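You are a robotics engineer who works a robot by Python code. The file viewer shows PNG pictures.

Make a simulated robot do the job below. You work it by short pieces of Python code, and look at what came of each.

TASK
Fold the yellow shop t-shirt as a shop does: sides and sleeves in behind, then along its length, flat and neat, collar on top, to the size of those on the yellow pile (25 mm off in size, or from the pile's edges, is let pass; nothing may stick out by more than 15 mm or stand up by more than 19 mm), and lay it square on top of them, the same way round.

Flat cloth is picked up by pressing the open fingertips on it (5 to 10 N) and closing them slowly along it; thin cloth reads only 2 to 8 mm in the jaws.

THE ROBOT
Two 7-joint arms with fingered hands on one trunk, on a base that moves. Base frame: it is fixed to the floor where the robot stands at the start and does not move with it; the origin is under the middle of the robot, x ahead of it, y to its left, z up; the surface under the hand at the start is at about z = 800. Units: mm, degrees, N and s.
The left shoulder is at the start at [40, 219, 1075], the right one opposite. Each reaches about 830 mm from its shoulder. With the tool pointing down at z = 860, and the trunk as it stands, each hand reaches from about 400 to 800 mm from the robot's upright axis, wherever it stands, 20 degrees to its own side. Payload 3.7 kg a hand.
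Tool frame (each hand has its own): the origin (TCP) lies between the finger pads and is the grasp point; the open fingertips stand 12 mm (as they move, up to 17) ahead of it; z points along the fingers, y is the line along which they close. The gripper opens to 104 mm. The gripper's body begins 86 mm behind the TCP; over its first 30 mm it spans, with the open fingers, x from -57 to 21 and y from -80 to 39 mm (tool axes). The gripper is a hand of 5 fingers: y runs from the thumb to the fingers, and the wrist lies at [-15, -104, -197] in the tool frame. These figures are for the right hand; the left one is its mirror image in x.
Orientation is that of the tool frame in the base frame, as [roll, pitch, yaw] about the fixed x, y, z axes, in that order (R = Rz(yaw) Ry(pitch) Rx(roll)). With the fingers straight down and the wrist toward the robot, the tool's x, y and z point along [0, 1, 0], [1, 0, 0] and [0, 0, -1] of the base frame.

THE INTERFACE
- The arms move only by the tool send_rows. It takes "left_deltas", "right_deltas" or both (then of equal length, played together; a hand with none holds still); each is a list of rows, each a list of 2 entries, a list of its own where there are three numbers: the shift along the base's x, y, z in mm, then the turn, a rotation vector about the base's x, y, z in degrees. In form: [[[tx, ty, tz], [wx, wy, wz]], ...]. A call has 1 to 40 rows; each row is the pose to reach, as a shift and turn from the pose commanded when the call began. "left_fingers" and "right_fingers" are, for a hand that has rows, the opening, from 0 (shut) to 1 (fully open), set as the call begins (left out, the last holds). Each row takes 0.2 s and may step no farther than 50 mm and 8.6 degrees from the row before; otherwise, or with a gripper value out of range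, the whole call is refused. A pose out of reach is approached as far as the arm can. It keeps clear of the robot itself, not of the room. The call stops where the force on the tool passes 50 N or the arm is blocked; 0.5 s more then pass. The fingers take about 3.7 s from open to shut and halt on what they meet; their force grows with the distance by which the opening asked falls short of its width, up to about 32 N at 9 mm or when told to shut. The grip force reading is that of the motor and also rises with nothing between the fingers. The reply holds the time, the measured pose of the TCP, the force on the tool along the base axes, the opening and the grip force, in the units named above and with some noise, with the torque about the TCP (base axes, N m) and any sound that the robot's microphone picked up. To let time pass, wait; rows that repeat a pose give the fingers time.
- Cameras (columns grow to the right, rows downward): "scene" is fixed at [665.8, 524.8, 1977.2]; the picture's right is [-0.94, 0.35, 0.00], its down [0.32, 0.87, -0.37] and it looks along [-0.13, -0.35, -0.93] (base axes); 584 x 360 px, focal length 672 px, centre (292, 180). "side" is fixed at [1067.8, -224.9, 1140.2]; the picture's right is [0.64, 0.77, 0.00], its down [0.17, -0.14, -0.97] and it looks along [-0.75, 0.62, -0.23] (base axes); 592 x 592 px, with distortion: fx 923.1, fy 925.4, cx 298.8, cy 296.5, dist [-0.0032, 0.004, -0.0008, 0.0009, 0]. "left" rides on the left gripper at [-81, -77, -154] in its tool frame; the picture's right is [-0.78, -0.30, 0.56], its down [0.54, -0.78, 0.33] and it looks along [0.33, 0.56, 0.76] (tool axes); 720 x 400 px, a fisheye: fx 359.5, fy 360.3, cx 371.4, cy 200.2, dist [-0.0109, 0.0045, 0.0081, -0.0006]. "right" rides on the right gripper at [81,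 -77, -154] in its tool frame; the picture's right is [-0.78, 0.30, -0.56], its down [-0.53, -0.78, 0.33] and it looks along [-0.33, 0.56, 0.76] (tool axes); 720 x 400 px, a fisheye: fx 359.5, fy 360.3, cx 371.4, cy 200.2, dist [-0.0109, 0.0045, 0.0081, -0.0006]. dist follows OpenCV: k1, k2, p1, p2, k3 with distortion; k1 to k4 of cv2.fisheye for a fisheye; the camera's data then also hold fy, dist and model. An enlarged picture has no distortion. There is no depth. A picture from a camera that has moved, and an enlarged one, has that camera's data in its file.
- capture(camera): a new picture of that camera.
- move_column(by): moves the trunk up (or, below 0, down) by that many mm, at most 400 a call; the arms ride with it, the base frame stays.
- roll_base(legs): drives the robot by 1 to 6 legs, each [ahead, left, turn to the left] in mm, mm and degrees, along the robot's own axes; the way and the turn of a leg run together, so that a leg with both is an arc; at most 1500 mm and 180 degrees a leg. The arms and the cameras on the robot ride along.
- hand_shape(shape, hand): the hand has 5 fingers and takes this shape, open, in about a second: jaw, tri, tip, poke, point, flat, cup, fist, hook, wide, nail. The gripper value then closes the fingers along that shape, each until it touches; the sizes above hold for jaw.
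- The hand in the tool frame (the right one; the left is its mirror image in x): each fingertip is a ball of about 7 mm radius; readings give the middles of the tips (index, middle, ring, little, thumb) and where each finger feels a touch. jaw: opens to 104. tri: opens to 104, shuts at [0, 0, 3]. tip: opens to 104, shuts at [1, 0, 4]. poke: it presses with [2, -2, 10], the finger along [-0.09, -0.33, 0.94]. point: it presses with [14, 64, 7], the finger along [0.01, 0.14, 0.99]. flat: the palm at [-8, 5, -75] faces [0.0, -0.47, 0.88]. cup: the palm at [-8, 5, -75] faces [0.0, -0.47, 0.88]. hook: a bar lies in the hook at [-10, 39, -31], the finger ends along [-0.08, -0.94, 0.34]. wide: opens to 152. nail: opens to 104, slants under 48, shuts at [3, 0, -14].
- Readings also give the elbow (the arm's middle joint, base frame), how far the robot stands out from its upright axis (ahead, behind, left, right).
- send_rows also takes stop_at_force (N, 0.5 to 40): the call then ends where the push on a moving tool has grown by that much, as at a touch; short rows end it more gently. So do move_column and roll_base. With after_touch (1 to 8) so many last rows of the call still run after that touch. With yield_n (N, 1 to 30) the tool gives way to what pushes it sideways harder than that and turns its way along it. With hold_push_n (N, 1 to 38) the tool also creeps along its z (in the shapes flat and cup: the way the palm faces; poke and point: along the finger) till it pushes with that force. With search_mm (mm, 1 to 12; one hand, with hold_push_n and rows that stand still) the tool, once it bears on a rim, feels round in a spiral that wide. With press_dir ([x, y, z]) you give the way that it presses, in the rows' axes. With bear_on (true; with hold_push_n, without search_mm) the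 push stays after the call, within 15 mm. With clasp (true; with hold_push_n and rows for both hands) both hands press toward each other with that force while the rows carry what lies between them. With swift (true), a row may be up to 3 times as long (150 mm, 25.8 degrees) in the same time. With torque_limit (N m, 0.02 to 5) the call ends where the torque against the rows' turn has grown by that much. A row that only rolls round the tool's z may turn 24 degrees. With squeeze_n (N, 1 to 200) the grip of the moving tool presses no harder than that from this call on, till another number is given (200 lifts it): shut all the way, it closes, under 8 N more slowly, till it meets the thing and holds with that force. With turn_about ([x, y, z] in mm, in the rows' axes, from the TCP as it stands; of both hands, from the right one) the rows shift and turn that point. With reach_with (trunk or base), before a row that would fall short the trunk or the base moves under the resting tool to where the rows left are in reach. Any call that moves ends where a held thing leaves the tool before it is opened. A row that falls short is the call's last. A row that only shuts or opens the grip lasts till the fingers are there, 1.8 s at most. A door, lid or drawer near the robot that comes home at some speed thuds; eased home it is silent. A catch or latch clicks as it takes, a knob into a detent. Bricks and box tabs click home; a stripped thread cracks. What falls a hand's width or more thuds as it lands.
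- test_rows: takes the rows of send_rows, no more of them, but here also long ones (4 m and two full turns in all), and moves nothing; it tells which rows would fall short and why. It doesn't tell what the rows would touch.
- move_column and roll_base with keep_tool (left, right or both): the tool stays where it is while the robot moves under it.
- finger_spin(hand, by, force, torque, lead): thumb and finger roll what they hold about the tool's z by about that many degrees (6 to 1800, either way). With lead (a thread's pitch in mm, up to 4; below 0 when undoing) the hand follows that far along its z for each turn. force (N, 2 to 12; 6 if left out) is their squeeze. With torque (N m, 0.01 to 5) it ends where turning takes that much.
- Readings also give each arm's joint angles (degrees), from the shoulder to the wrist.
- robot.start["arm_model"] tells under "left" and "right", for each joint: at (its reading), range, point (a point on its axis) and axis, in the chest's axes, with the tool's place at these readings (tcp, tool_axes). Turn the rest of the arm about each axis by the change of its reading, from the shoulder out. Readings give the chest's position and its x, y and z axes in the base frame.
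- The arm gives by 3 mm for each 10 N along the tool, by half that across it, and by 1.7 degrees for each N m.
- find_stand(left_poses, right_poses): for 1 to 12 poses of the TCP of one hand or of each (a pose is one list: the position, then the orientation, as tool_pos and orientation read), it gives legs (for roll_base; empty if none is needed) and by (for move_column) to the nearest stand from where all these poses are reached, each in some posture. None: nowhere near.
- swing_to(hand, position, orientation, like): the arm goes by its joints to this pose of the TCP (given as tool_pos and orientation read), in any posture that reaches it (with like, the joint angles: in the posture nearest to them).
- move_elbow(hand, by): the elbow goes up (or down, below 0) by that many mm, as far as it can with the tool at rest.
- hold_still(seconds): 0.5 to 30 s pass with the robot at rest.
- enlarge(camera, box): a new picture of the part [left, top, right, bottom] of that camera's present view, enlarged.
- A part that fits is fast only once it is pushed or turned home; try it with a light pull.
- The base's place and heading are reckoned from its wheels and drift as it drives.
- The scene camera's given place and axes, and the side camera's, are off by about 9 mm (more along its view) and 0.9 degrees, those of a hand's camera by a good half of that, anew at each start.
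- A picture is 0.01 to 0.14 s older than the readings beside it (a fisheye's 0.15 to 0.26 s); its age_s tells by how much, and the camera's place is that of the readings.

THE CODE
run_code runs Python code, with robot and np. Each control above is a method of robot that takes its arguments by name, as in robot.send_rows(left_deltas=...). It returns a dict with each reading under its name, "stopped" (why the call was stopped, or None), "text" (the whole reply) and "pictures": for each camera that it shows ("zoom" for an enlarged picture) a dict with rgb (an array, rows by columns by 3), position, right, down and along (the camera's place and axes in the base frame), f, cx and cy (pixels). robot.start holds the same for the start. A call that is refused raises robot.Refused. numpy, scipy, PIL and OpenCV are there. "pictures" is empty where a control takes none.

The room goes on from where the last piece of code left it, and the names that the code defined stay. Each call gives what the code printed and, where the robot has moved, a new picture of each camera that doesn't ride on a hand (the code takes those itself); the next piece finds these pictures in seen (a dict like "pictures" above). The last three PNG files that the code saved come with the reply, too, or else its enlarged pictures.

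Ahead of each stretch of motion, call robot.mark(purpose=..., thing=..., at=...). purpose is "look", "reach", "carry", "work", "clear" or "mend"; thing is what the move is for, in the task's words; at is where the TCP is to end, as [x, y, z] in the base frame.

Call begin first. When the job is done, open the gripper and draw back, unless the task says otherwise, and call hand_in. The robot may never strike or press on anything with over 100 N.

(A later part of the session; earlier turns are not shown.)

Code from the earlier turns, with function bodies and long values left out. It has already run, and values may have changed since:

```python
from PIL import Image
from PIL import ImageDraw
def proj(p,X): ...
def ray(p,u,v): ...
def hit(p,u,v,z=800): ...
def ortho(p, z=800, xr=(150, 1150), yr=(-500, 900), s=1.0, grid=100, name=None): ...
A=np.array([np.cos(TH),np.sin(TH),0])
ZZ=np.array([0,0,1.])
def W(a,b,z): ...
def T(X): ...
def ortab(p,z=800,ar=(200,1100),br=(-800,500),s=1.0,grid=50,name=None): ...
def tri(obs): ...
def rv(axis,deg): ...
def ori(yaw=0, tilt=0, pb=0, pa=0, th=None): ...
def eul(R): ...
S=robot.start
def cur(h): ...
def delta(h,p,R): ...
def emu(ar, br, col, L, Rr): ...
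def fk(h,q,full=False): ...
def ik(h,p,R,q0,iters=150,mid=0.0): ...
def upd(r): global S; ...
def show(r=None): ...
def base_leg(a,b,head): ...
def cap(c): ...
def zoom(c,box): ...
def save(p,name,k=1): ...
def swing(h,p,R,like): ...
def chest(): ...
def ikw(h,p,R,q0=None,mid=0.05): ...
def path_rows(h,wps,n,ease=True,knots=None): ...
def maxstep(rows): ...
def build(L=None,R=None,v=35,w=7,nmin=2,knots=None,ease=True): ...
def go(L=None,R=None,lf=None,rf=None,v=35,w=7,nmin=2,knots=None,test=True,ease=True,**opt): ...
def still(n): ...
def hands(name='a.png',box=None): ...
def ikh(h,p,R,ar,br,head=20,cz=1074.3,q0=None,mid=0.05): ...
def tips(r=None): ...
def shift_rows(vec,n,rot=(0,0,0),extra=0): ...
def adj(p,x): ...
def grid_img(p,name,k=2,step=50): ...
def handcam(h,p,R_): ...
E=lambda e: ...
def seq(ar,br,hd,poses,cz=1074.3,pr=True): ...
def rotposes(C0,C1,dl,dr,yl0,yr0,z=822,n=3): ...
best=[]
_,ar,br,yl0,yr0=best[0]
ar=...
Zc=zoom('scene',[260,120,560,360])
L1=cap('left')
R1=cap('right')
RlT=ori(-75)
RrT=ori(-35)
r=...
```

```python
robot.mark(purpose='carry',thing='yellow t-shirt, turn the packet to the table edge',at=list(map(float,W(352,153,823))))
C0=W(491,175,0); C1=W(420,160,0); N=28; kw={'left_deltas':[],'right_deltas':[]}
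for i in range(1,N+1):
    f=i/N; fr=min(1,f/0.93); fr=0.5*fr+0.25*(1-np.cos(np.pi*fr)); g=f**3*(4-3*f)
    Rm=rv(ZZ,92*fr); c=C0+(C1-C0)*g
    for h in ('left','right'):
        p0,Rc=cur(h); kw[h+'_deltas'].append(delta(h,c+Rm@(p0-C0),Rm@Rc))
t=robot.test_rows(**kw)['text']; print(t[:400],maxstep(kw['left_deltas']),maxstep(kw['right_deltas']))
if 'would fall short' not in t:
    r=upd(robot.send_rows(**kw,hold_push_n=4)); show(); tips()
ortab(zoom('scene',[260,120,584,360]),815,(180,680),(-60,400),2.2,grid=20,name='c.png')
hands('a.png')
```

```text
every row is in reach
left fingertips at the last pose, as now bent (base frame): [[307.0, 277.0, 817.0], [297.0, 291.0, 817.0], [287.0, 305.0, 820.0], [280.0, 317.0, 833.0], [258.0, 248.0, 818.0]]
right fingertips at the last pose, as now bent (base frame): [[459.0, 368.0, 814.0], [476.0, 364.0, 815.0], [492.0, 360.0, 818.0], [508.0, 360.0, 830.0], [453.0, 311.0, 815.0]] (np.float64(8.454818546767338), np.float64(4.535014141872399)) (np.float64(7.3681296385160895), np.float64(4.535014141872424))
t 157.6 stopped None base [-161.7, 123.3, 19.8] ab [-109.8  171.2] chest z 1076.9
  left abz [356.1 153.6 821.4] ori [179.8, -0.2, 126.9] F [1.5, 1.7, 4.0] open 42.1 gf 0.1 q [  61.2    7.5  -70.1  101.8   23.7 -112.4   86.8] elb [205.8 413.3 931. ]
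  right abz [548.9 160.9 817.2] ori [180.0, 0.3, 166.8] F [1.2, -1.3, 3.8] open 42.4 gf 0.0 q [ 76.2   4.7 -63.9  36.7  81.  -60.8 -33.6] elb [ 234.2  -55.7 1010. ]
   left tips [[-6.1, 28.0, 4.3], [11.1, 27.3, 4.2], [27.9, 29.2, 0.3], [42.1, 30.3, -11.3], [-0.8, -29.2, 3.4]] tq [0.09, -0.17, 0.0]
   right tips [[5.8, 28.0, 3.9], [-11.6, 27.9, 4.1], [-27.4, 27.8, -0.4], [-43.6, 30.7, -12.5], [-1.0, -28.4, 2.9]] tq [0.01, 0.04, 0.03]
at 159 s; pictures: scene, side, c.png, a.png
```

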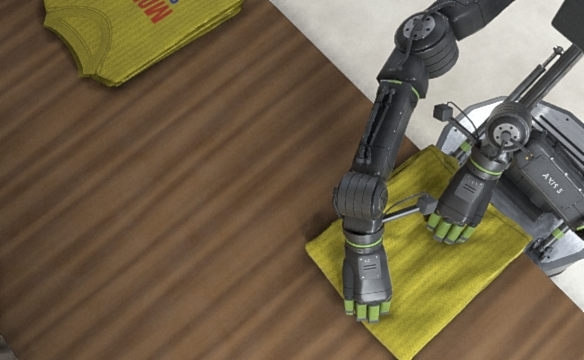

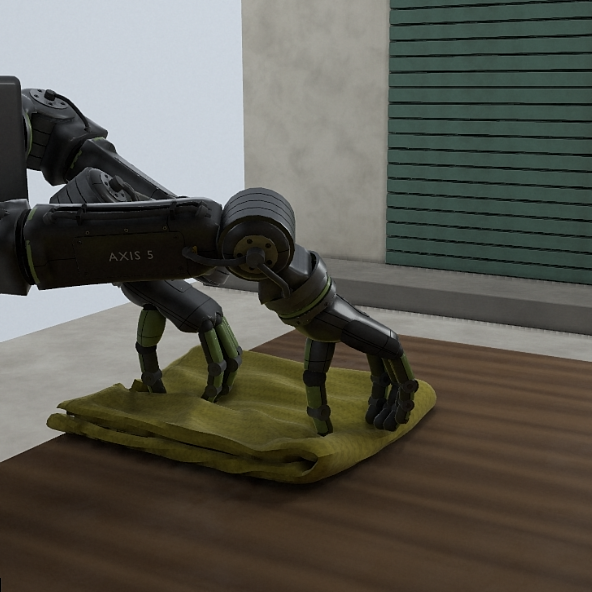

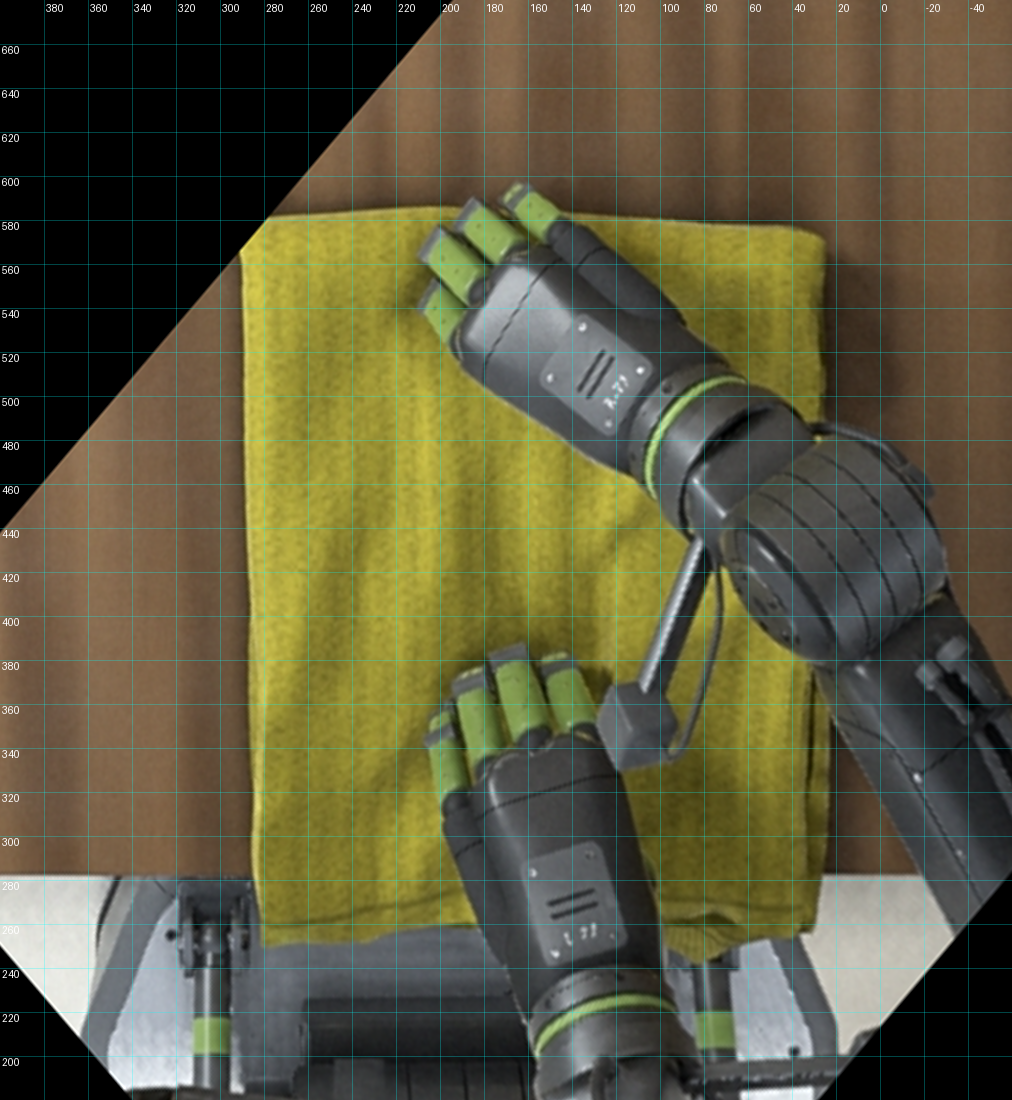

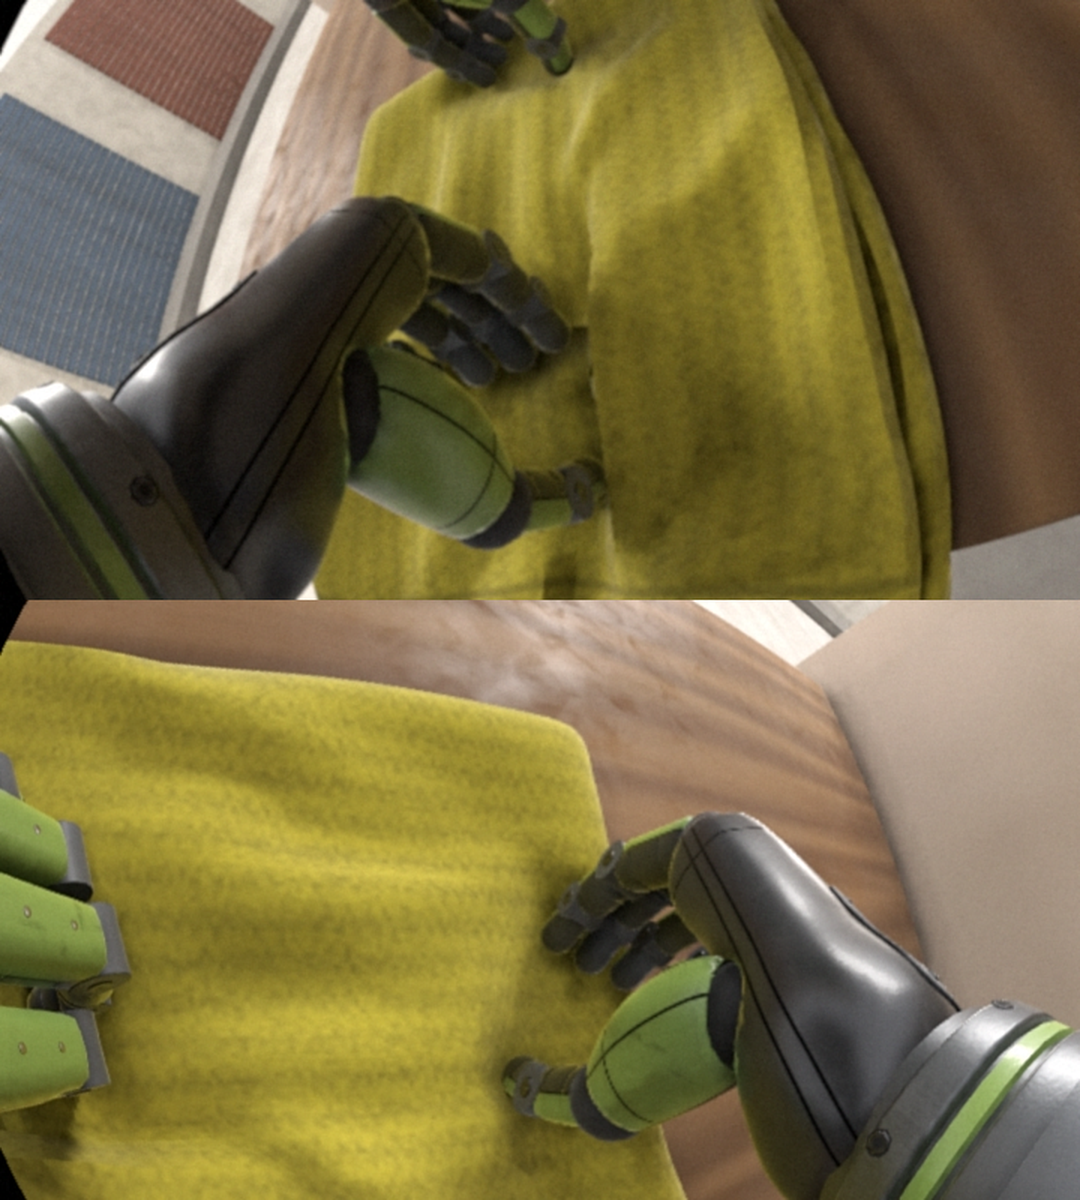

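```python
save(zoom('side',[20,350,170,500]),'a.png',1.5)
save(zoom('scene',[410,130,550,270]),'b.png',2)
save(zoom('left',[400,340,700,400]),'c.png',1.3)
```

```text
at 159 s; pictures: a.png, b.png, c.png
```

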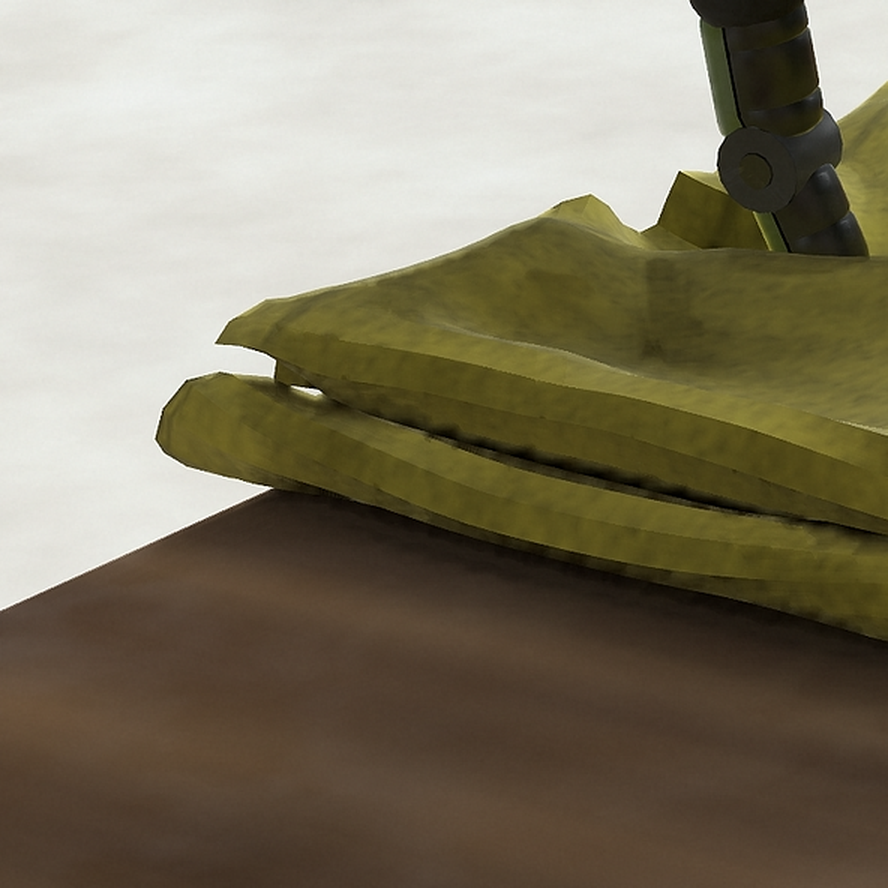

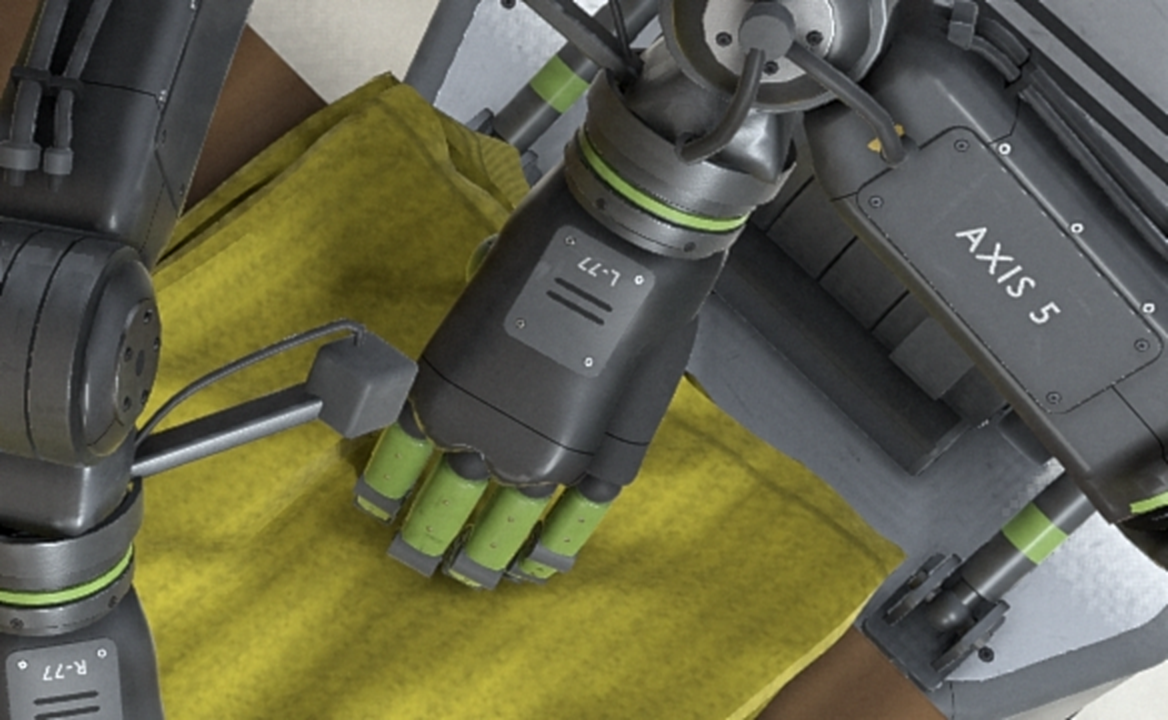

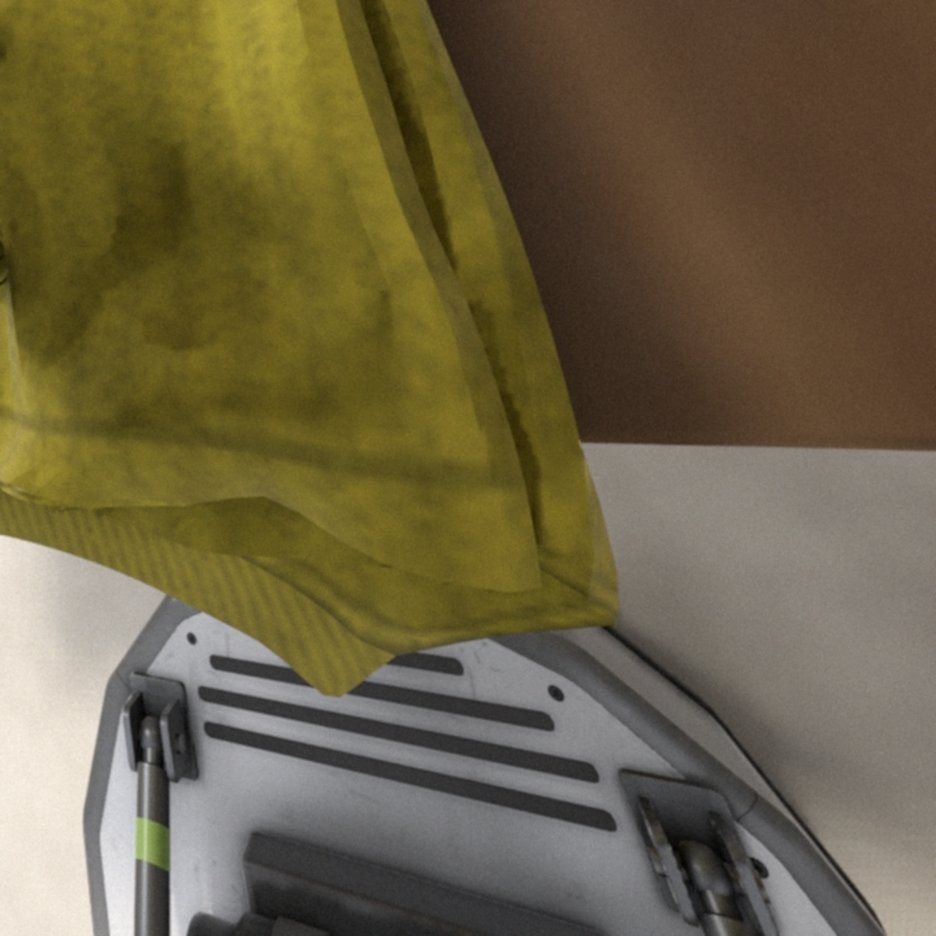

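```python
rows=shift_rows(-14*A,4)
t=robot.test_rows(left_deltas=rows,right_deltas=rows)['text']; print(t[:300])
if 'would fall short' not in t:
    r=upd(robot.send_rows(left_deltas=rows,right_deltas=rows,hold_push_n=4)); show()
    print(ikw('left',W(345,250,880),ori(-5,15)),ikw('right',W(420,60,885),ori(25,10)))
```

```text
every row is in reach
left fingertips at the last pose, as now bent (base frame): [[293.0, 272.0, 815.0], [284.0, 286.0, 815.0], [274.0, 300.0, 819.0], [267.0, 312.0, 831.0], [245.0, 243.0, 816.0]]
right fingertips at the last pose, as now bent (base frame): [[446.0, 363.0, 812.0], [463.0, 359.0, 81
t 160.8 stopped None base [-161.7, 123.3, 19.8] ab [-109.8  171.2] chest z 1076.9
  left abz [341.7 153.4 820.9] ori [179.5, -0.1, 126.9] F [1.6, 1.0, 3.2] open 43.2 gf 0.2 q [  60.2    7.5  -70.6  104.7   23.  -114.6   88.3] elb [203.6 413.3 925.9]
  right abz [534.8 160.5 817.5] ori [179.8, 0.4, 166.9] F [1.4, 0.6, 4.0] open 40.6 gf 0.0 q [ 74.4   8.5 -64.8  45.9  79.2 -61.  -28. ] elb [ 230.7  -76.5 1001.1]
(array([ 74. ,  38.1, -80.7, 130.3,  28.1, -91.1,  81.5]), np.float64(0.009724616909294964), np.float64(0.0013240442645261177), array([ -26.9,  595.9, 1009.2])) (array([ 67.9,  43.4, -64.9, 110.7,  49.2, -66.6,  39.6]), np.float64(0.0013489469391130397), np.float64(0.00025111292885132794), array([ 229.6, -186.9,  992.7]))
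at 161 s; pictures: scene, side
```

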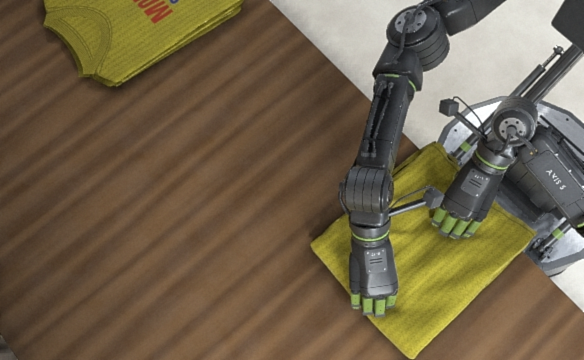

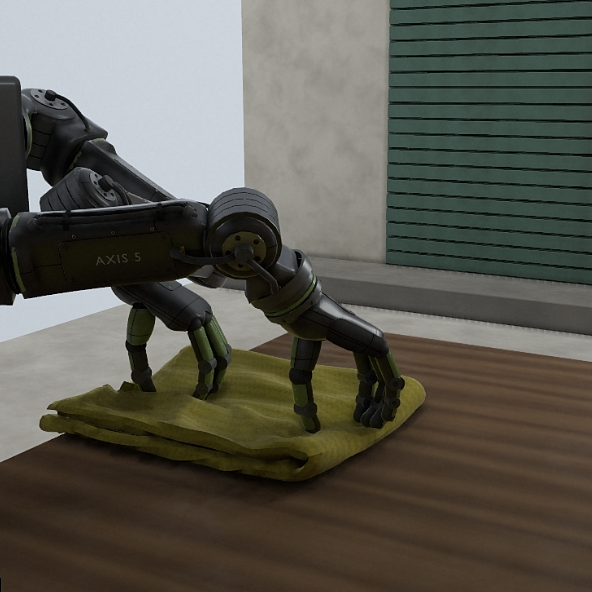

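```python
robot.mark(purpose='reach',thing='yellow t-shirt, shoulders of the packet',at=list(map(float,W(290,263,828))))
r=go([(W(342,157,848),ori(15,3)),(W(345,263,885),ori(-10,18))],[(W(533,158,846),ori(56,0)),(W(390,60,888),ori(14,18))],lf=0.62,rf=0.62,knots=[0.25,1],v=35,w=7)
if r:
    r=upd(robot.roll_base(legs=[base_leg(-260,163,20)])); show()
    RlG=ori(-11,62); RrG=ori(11,62)
    r=go([(W(222,263,826),RlG)],[(W(222,63,826),RrG)],v=25,w=7)
    tips(); hands('a.png')
    ortab(zoom('scene',[260,120,584,360]),815,(180,680),(-60,400),2.2,grid=20,name='c.png')
```

```text
t 164.7 stopped None base [-161.7, 123.3, 19.8] ab [-109.8  171.2] chest z 1076.1
  left abz [344.2 262.9 883.1] ori [162.5, 0.2, 100.0] F [-0.3, 0.0, -0.6] open 64.2 gf 0.1 q [ 67.1  42.7 -73.7 133.2  25.2 -86.4  73.3] elb [154.9 591.9 985.8]
  right abz [388.5  61.3 885.5] ori [162.0, -0.5, 124.2] F [0.2, 0.1, 0.6] open 64.7 gf 0.0 q [ 61.1  45.2 -63.7 124.9  29.6 -74.7  59.1] elb [ 134.2 -259.7  969.9]
t 166.7 stopped None base [-306.5, 63.8, 20.4] ab [-266.2  164.8] chest z 1076.1
  left abz [192.5 256.6 882.8] ori [162.5, 0.2, 100.3] F [0.0, 0.1, -0.6] open 64.2 gf 0.0 q [ 67.1  42.7 -73.7 133.2  25.2 -86.3  73.3] elb [  1.1 584.8 986. ]
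  right abz [237.8  55.5 885.5] ori [162.0, -0.5, 124.5] F [0.2, -0.4, -0.1] open 65.0 gf 0.1 q [ 61.1  45.1 -63.7 124.8  29.6 -74.6  59.1] elb [ -15.3 -267.   970.1]
t 168.9 stopped None base [-306.5, 63.8, 20.4] ab [-266.2  164.8] chest z 1075.7
  left abz [221.7 263.3 826.3] ori [118.1, 0.0, 99.1] F [-0.3, 0.0, -0.7] open 64.2 gf 0.0 q [ 40.4  45.2 -86.8 118.7 -60.6 -68.5 105.2] elb [-73. 595. 896.]
  right abz [221.6  63.5 826.5] ori [117.9, 0.0, 121.1] F [0.3, 0.1, 0.8] open 65.0 gf 0.0 q [ 25.3  43.5 -68.9 118.7 -64.4 -58.   99.8] elb [-116.5 -258.7  860. ]
   left tips [[-6.0, 37.7, 4.4], [11.2, 39.2, 3.8], [28.1, 39.8, 1.3], [43.2, 41.1, -11.9], [-0.3, -41.0, 3.4]] tq [-0.02, -0.14, -0.08]
   right tips [[6.7, 38.9, 4.1], [-10.9, 40.4, 4.1], [-26.8, 39.0, 0.4], [-42.8, 42.5, -12.1], [-0.2, -39.6, 3.3]] tq [-0.04, 0.11, 0.04]
at 169 s; pictures: scene, side, a.png, c.png
```

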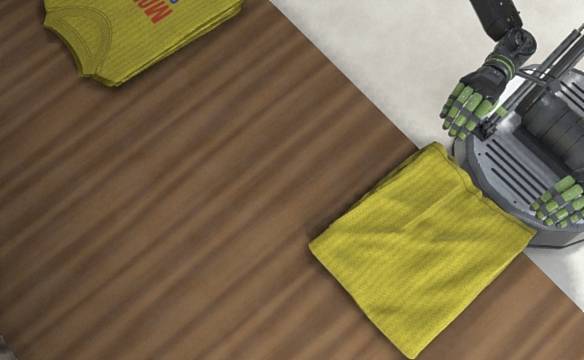

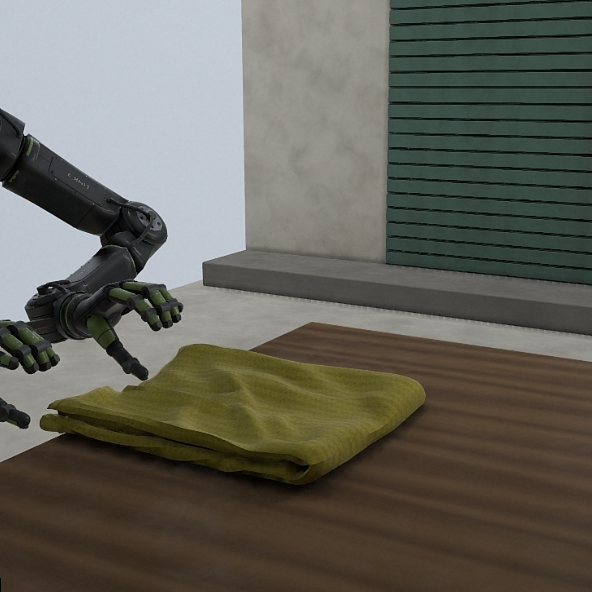

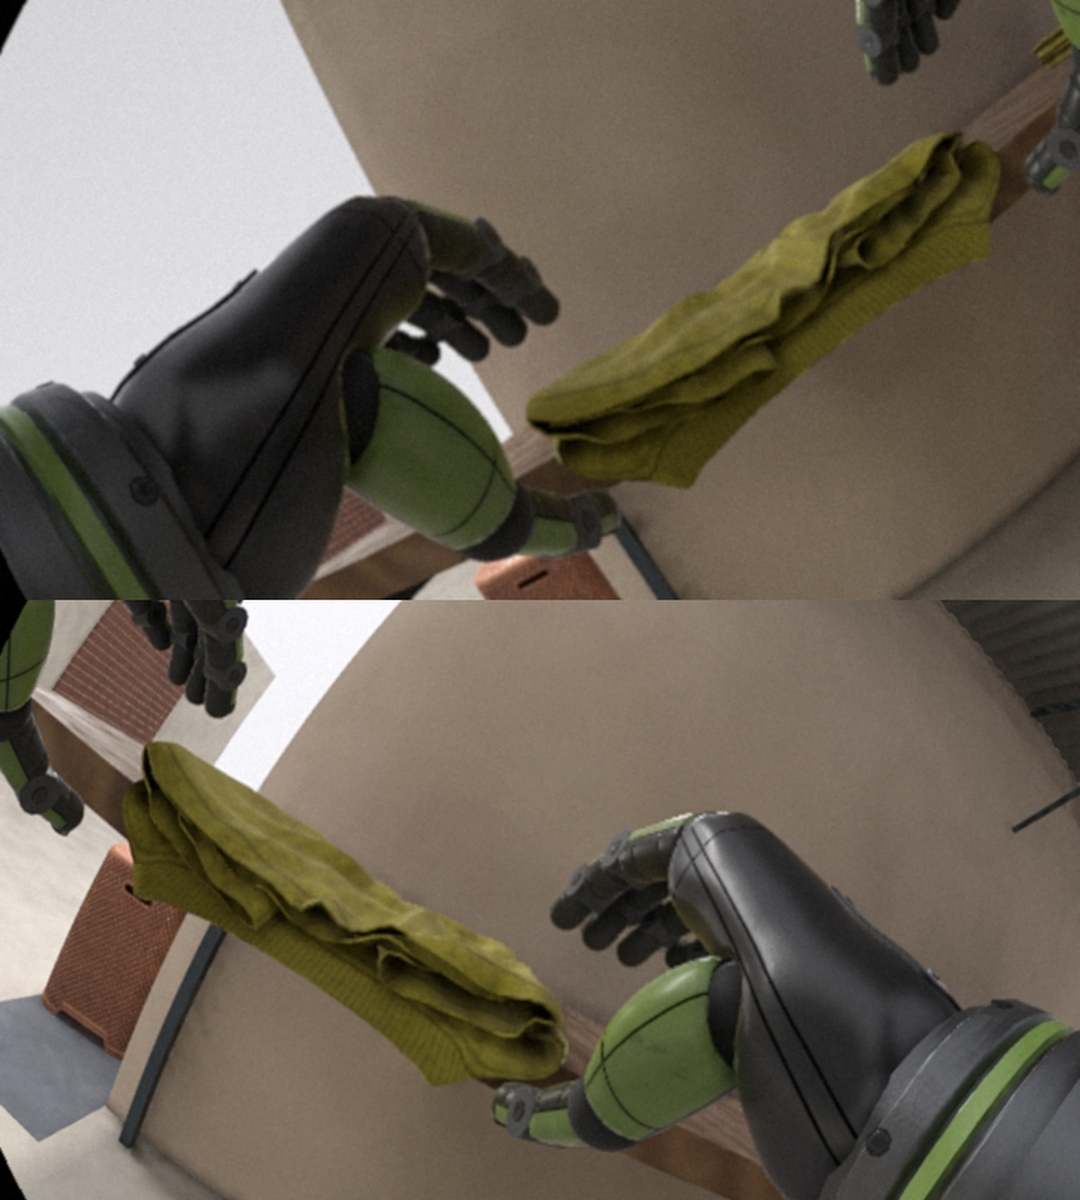

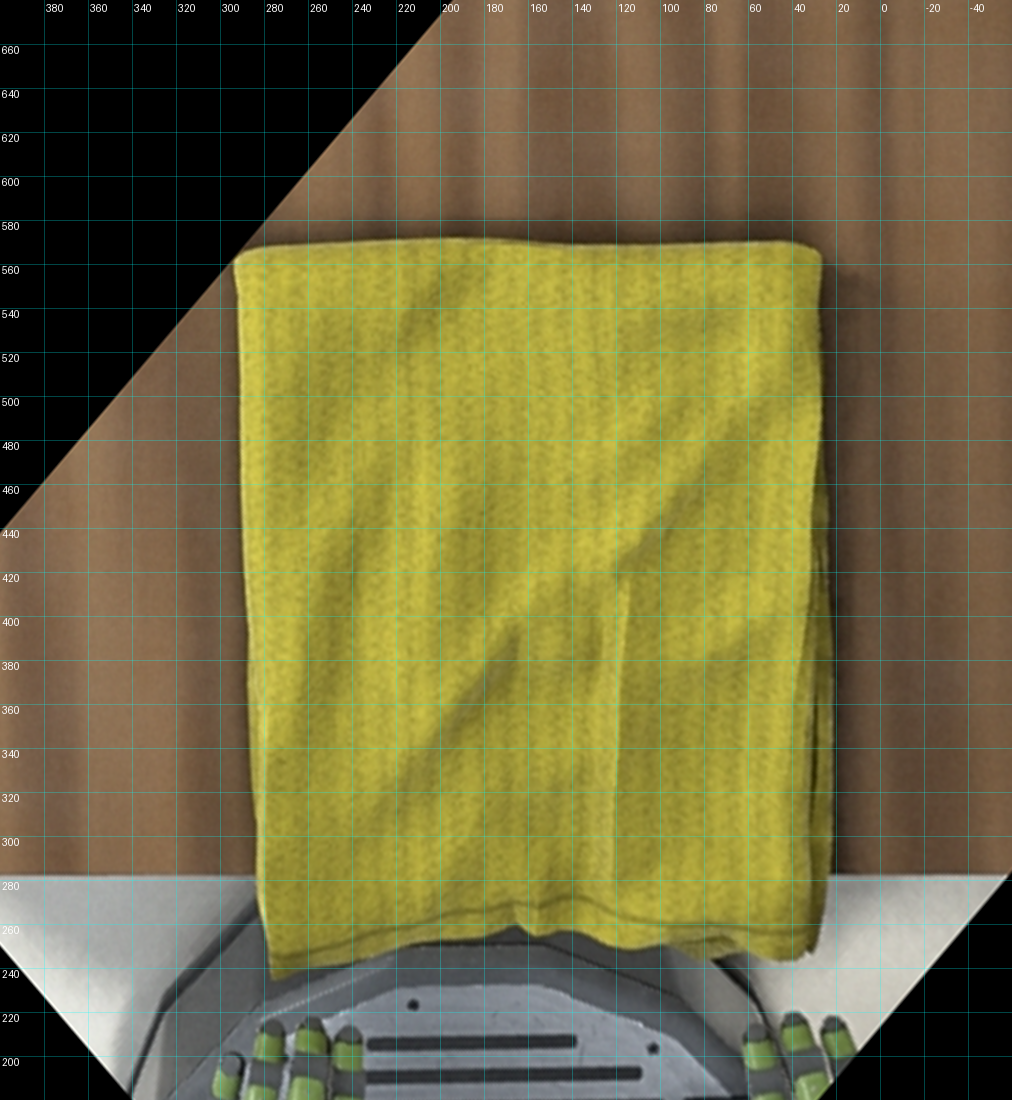

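```python
ZL=zoom('left',[320,50,700,400]); ZR=zoom('right',[43,50,423,400])
save(ZL,'a.png',2); save(ZR,'b.png',2)
```

```text
at 169 s; pictures: a.png, b.png
```

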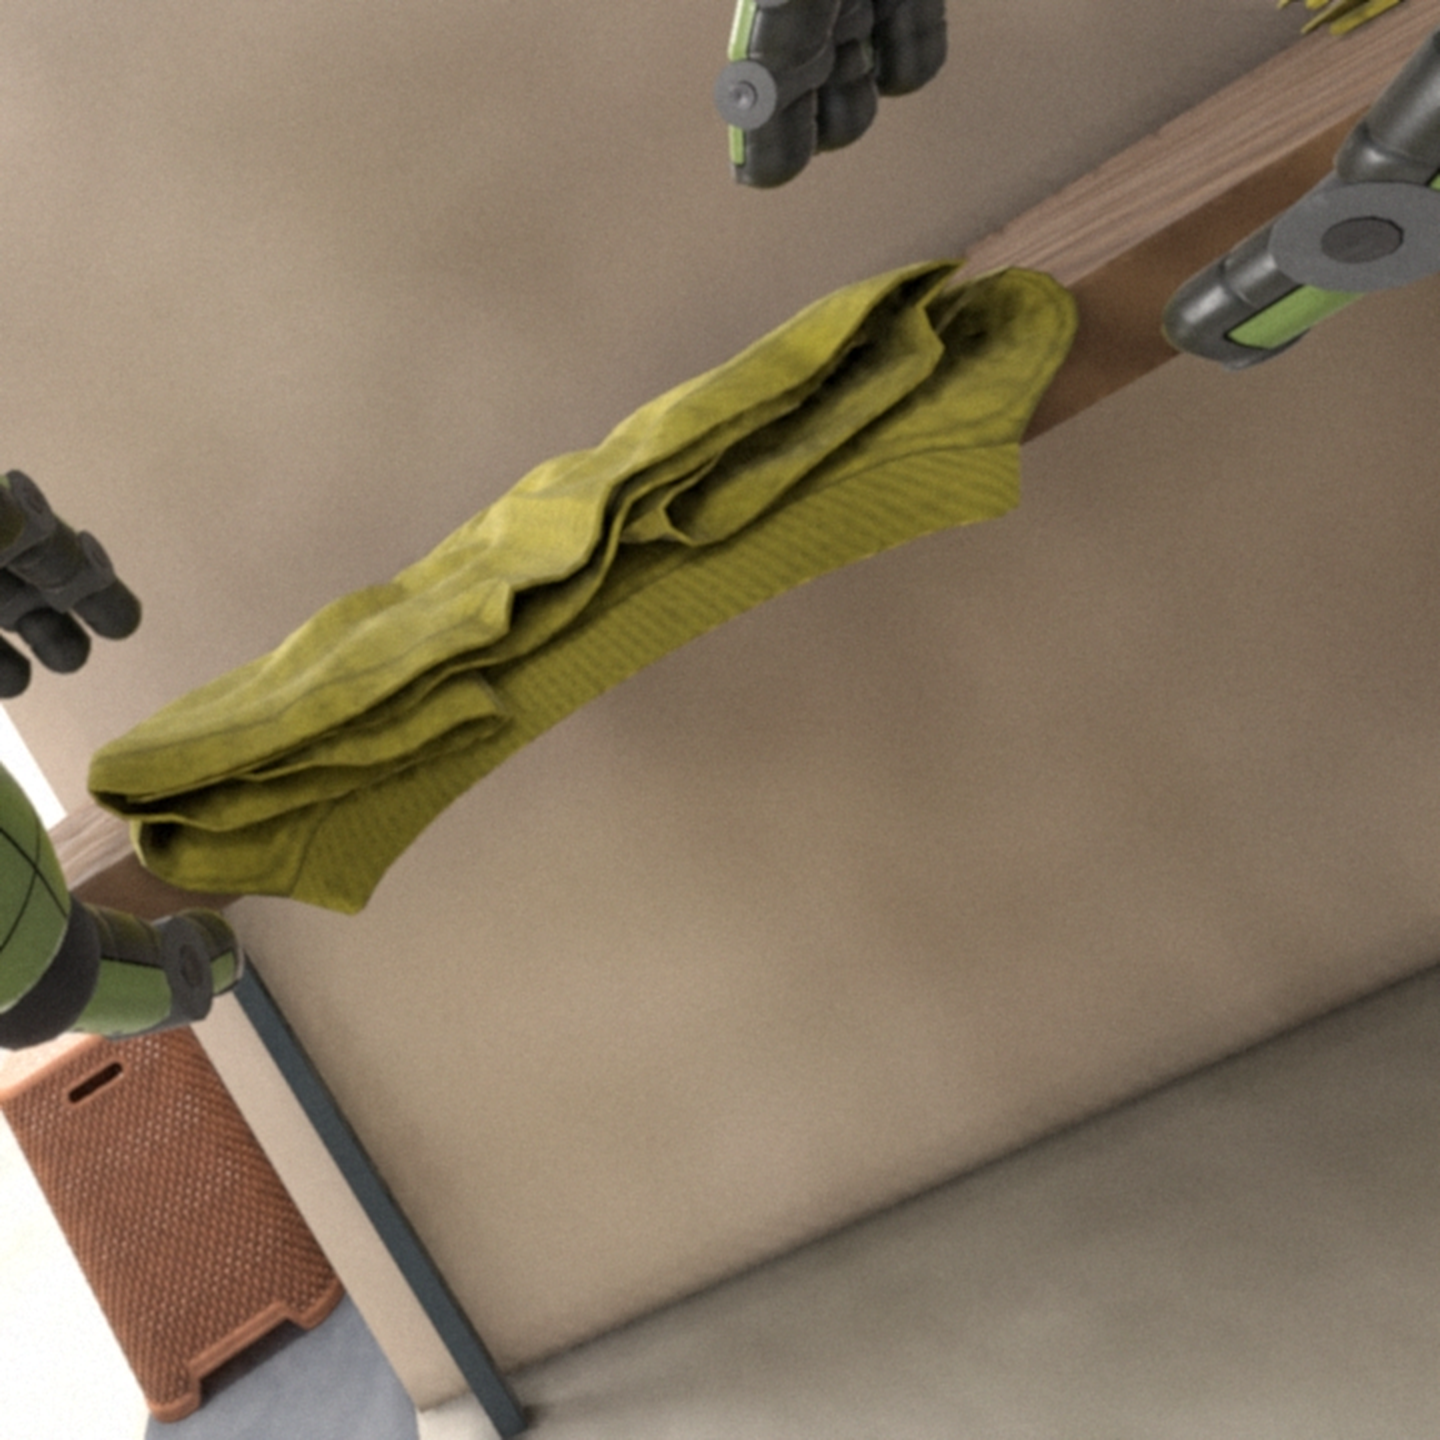

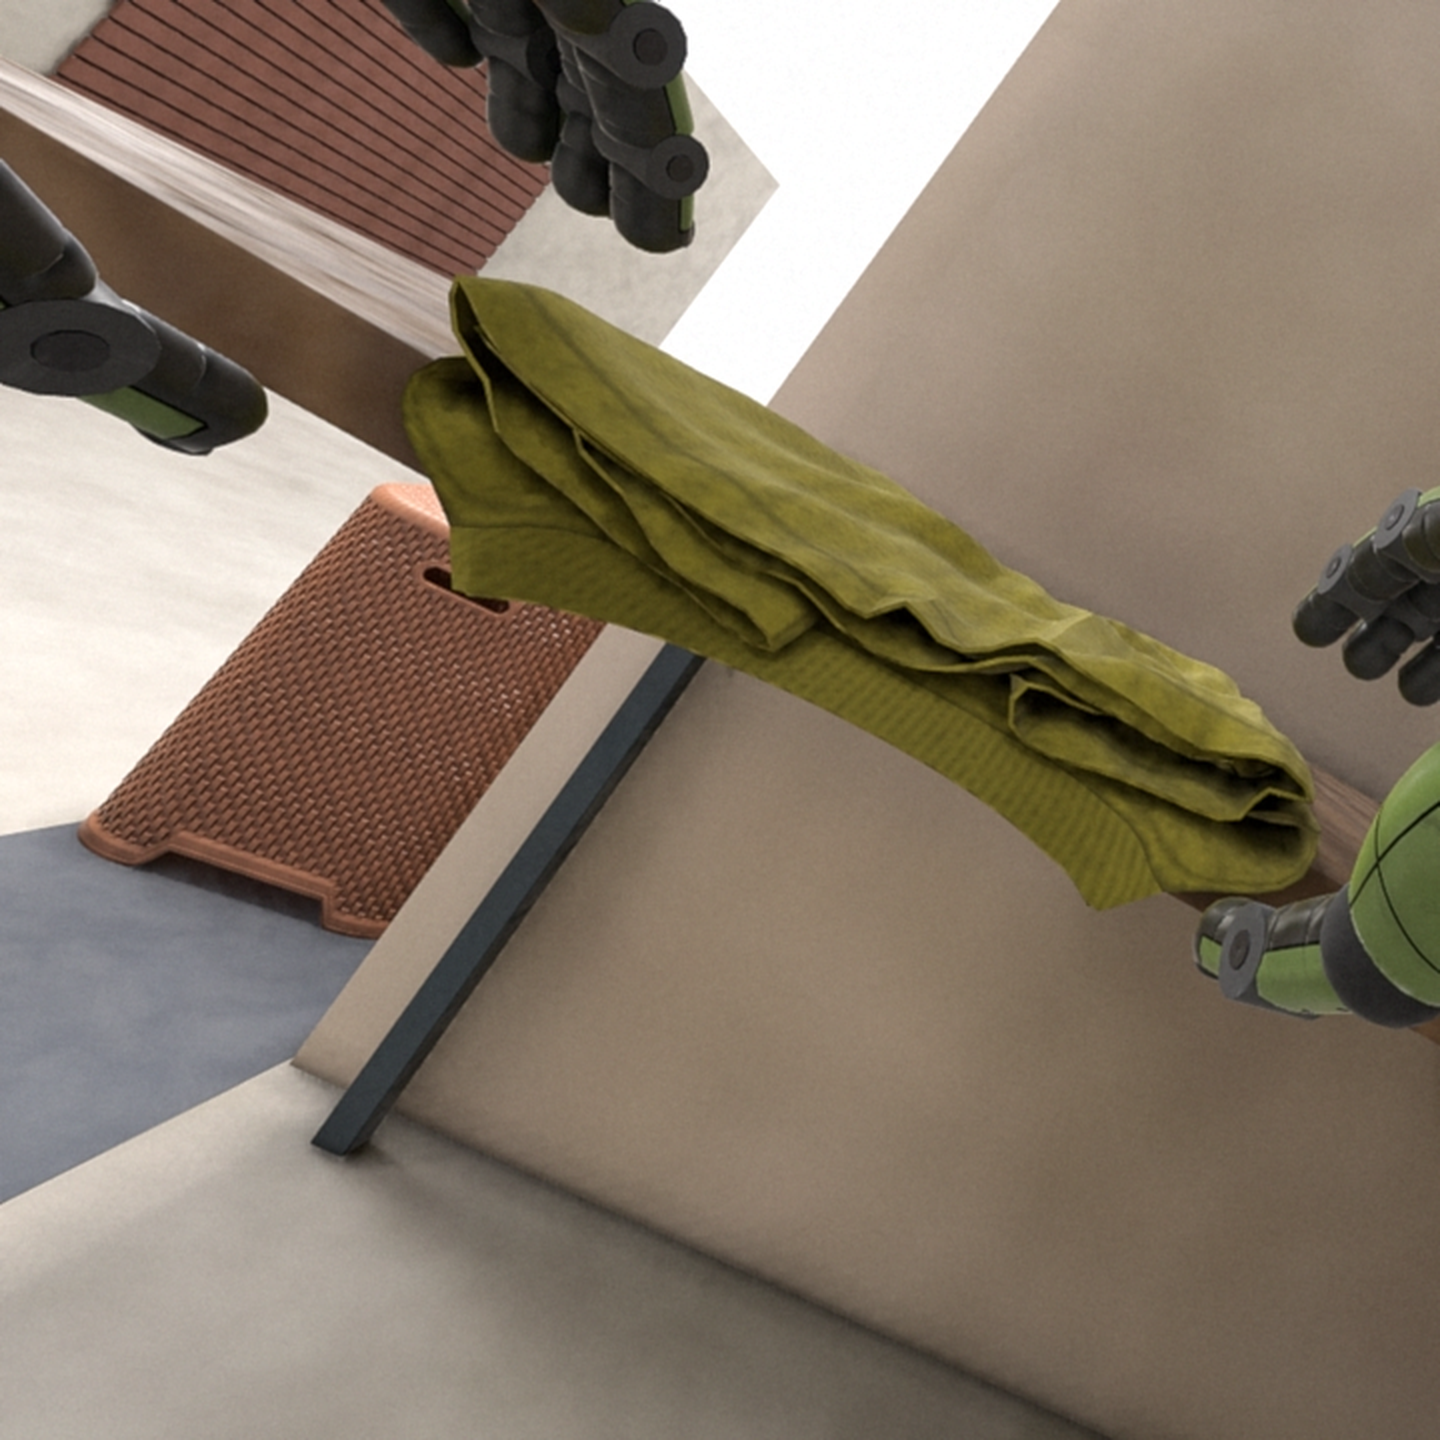

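```python
for nm,a_,b_ in [('tipL',(358,912),(455,593)),('seamL',(293,895),(453,527)),('shoulderL',(140,858),(405,405)),('hemL',(90,785),(455,282)),('tipR',(1017,508),(1097,908)),('seamR',(1019,444),(1160,890)),('shoulderR',(1075,305),(1315,850)),('hemR',(962,265),(1312,797)),('hem mid',(510,585),(908,599))]:
    X,e=tri([(ZL,a_[0]/2,a_[1]/2),(ZR,b_[0]/2,b_[1]/2)]); print(nm,T(X),np.round(e,1))
def tipsw(h):
    p,R_=cur(h); return np.array([T(p+R_@np.array(t)) for t in S[h+'_fingertips']])
print(tipsw('left'),tipsw('right'))
Zc=zoom('scene',[410,70,584,260])
im=Image.fromarray(Zc['rgb']).resize((1168,720),Image.LANCZOS); d=ImageDraw.Draw(im)
for h in ('left','right'):
    for t in tipsw(h):
        u,v=proj(Zc,W(*t))*2; d.ellipse([u-4,v-4,u+4,v+4],outline=(255,0,0))
im.save('a.png')
```

```text
tipL [272.1 246.3 756.7] [2.7 2.7]
seamL [280.1 260.4 767. ] [2.4 2.4]
shoulderL [294.6 296.6 789.4] [8.3 8.3]
hemL [279.9 294.3 820. ] [4.9 4.9]
tipR [243.3  81.4 772.7] [1.9 1.9]
seamR [249.   69.7 782.1] [2.1 2.1]
shoulderR [258.8  37.7 803.9] [2.1 2.1]
hemR [266.4  43.7 819.4] [2.4 2.4]
hem mid [282.6 164.4 808.3] [3. 3.]
[[241.9 253.4 857.5]
 [245.3 270.2 859.1]
 [246.6 287.2 860.8]
 [238.6 304.1 868.2]
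 [205.7 266.1 788.5]] [[241.7  74.3 859. ]
 [245.8  57.2 860.3]
 [245.   40.8 860.8]
 [238.9  23.3 869.7]
 [206.3  60.3 790. ]]
at 169 s; pictures: a.png
```

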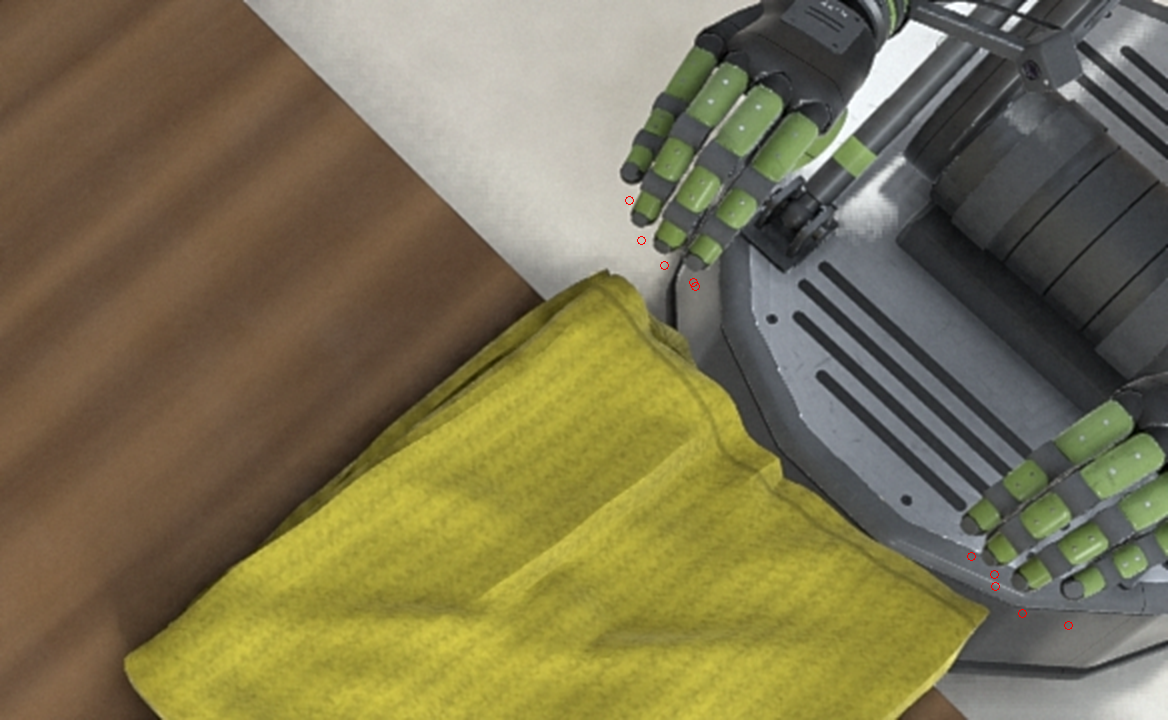

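```python
act={'right':[(700,258),(668,241),(643,214)],'left':[(975,519),(997,551),(1026,577)]}
for h in act:
    for t,uv in zip(tipsw(h),act[h]): print(h,t-T(hit(Zc,uv[0]/2,uv[1]/2,t[2])))
for nm,uv,z in [('edge',(500,256),800),('edge',(950,705),800),('cornerR',(607,271),806),('hemR',(628,280),822),('hemL',(989,612),822),('hem mid',(779,461),815)]:
    print(nm,T(hit(Zc,uv[0]/2,uv[1]/2,z)))
```

```text
right [12.4  9.1 -0. ]
right [10.5  8.1  0. ]
right [10.6  9.8  0. ]
left [14.7 11.3 -0. ]
left [13.3 10.9  0. ]
left [14.5 10.8  0. ]
edge [275.9 -12.1 800. ]
edge [276.7 296.6 800. ]
cornerR [243.1  30.4 806. ]
hemR [246.3  43.9 822. ]
hemL [238.7 277.1 822. ]
hem mid [255.7 159.  815. ]
at 169 s; pictures: none, as the robot has not moved
```

```python
r=go([(W(238,260,802),RlG),(W(272,259,799),RlG),(W(291,259,812),RlG),(W(292,259,844),RlG)],[(W(232,72,806),RrG),(W(266,75,803),RrG),(W(289,76,816),RrG),(W(289,76,843),RrG)],lf=0.87,rf=0.87,knots=[0.32,0.55,0.75,1],nmin=16)
print(tipsw('left'),tipsw('right'))
hands('a.png',[230,60,600,400])
save(zoom('side',[0,300,200,500]),'b.png',1.5)
```

```text
t 172.4 stopped None base [-306.5, 63.8, 20.4] ab [-266.2  164.8] chest z 1075.6
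  left abz [292.2 258.6 843.9] ori [118.2, 0.0, 99.1] F [-0.4, 0.0, -0.8] open 90.0 gf 0.0 q [ 47.6  41.3 -83.6 109.3 -53.3 -61.3 106.5] elb [-40.8 577.7 907.9]
  right abz [289.4  75.8 842.6] ori [118.0, 0.0, 121.0] F [0.2, -0.1, 0.8] open 92.3 gf 0.0 q [ 33.3  37.7 -66.1 109.5 -56.9 -52.1  97.9] elb [ -75.6 -234.1  861. ]
[[318.1 247.4 888.2]
 [321.5 264.1 888.3]
 [323.  281.1 889.6]
 [311.1 299.3 897. ]
 [270.3 262.6 795.3]] [[315.6  86.8 886.8]
 [318.   71.  887.4]
 [319.4  53.5 890.4]
 [306.9  35.7 896.2]
 [266.7  71.3 793.2]]
at 172 s; pictures: scene, side, a.png, b.png
```

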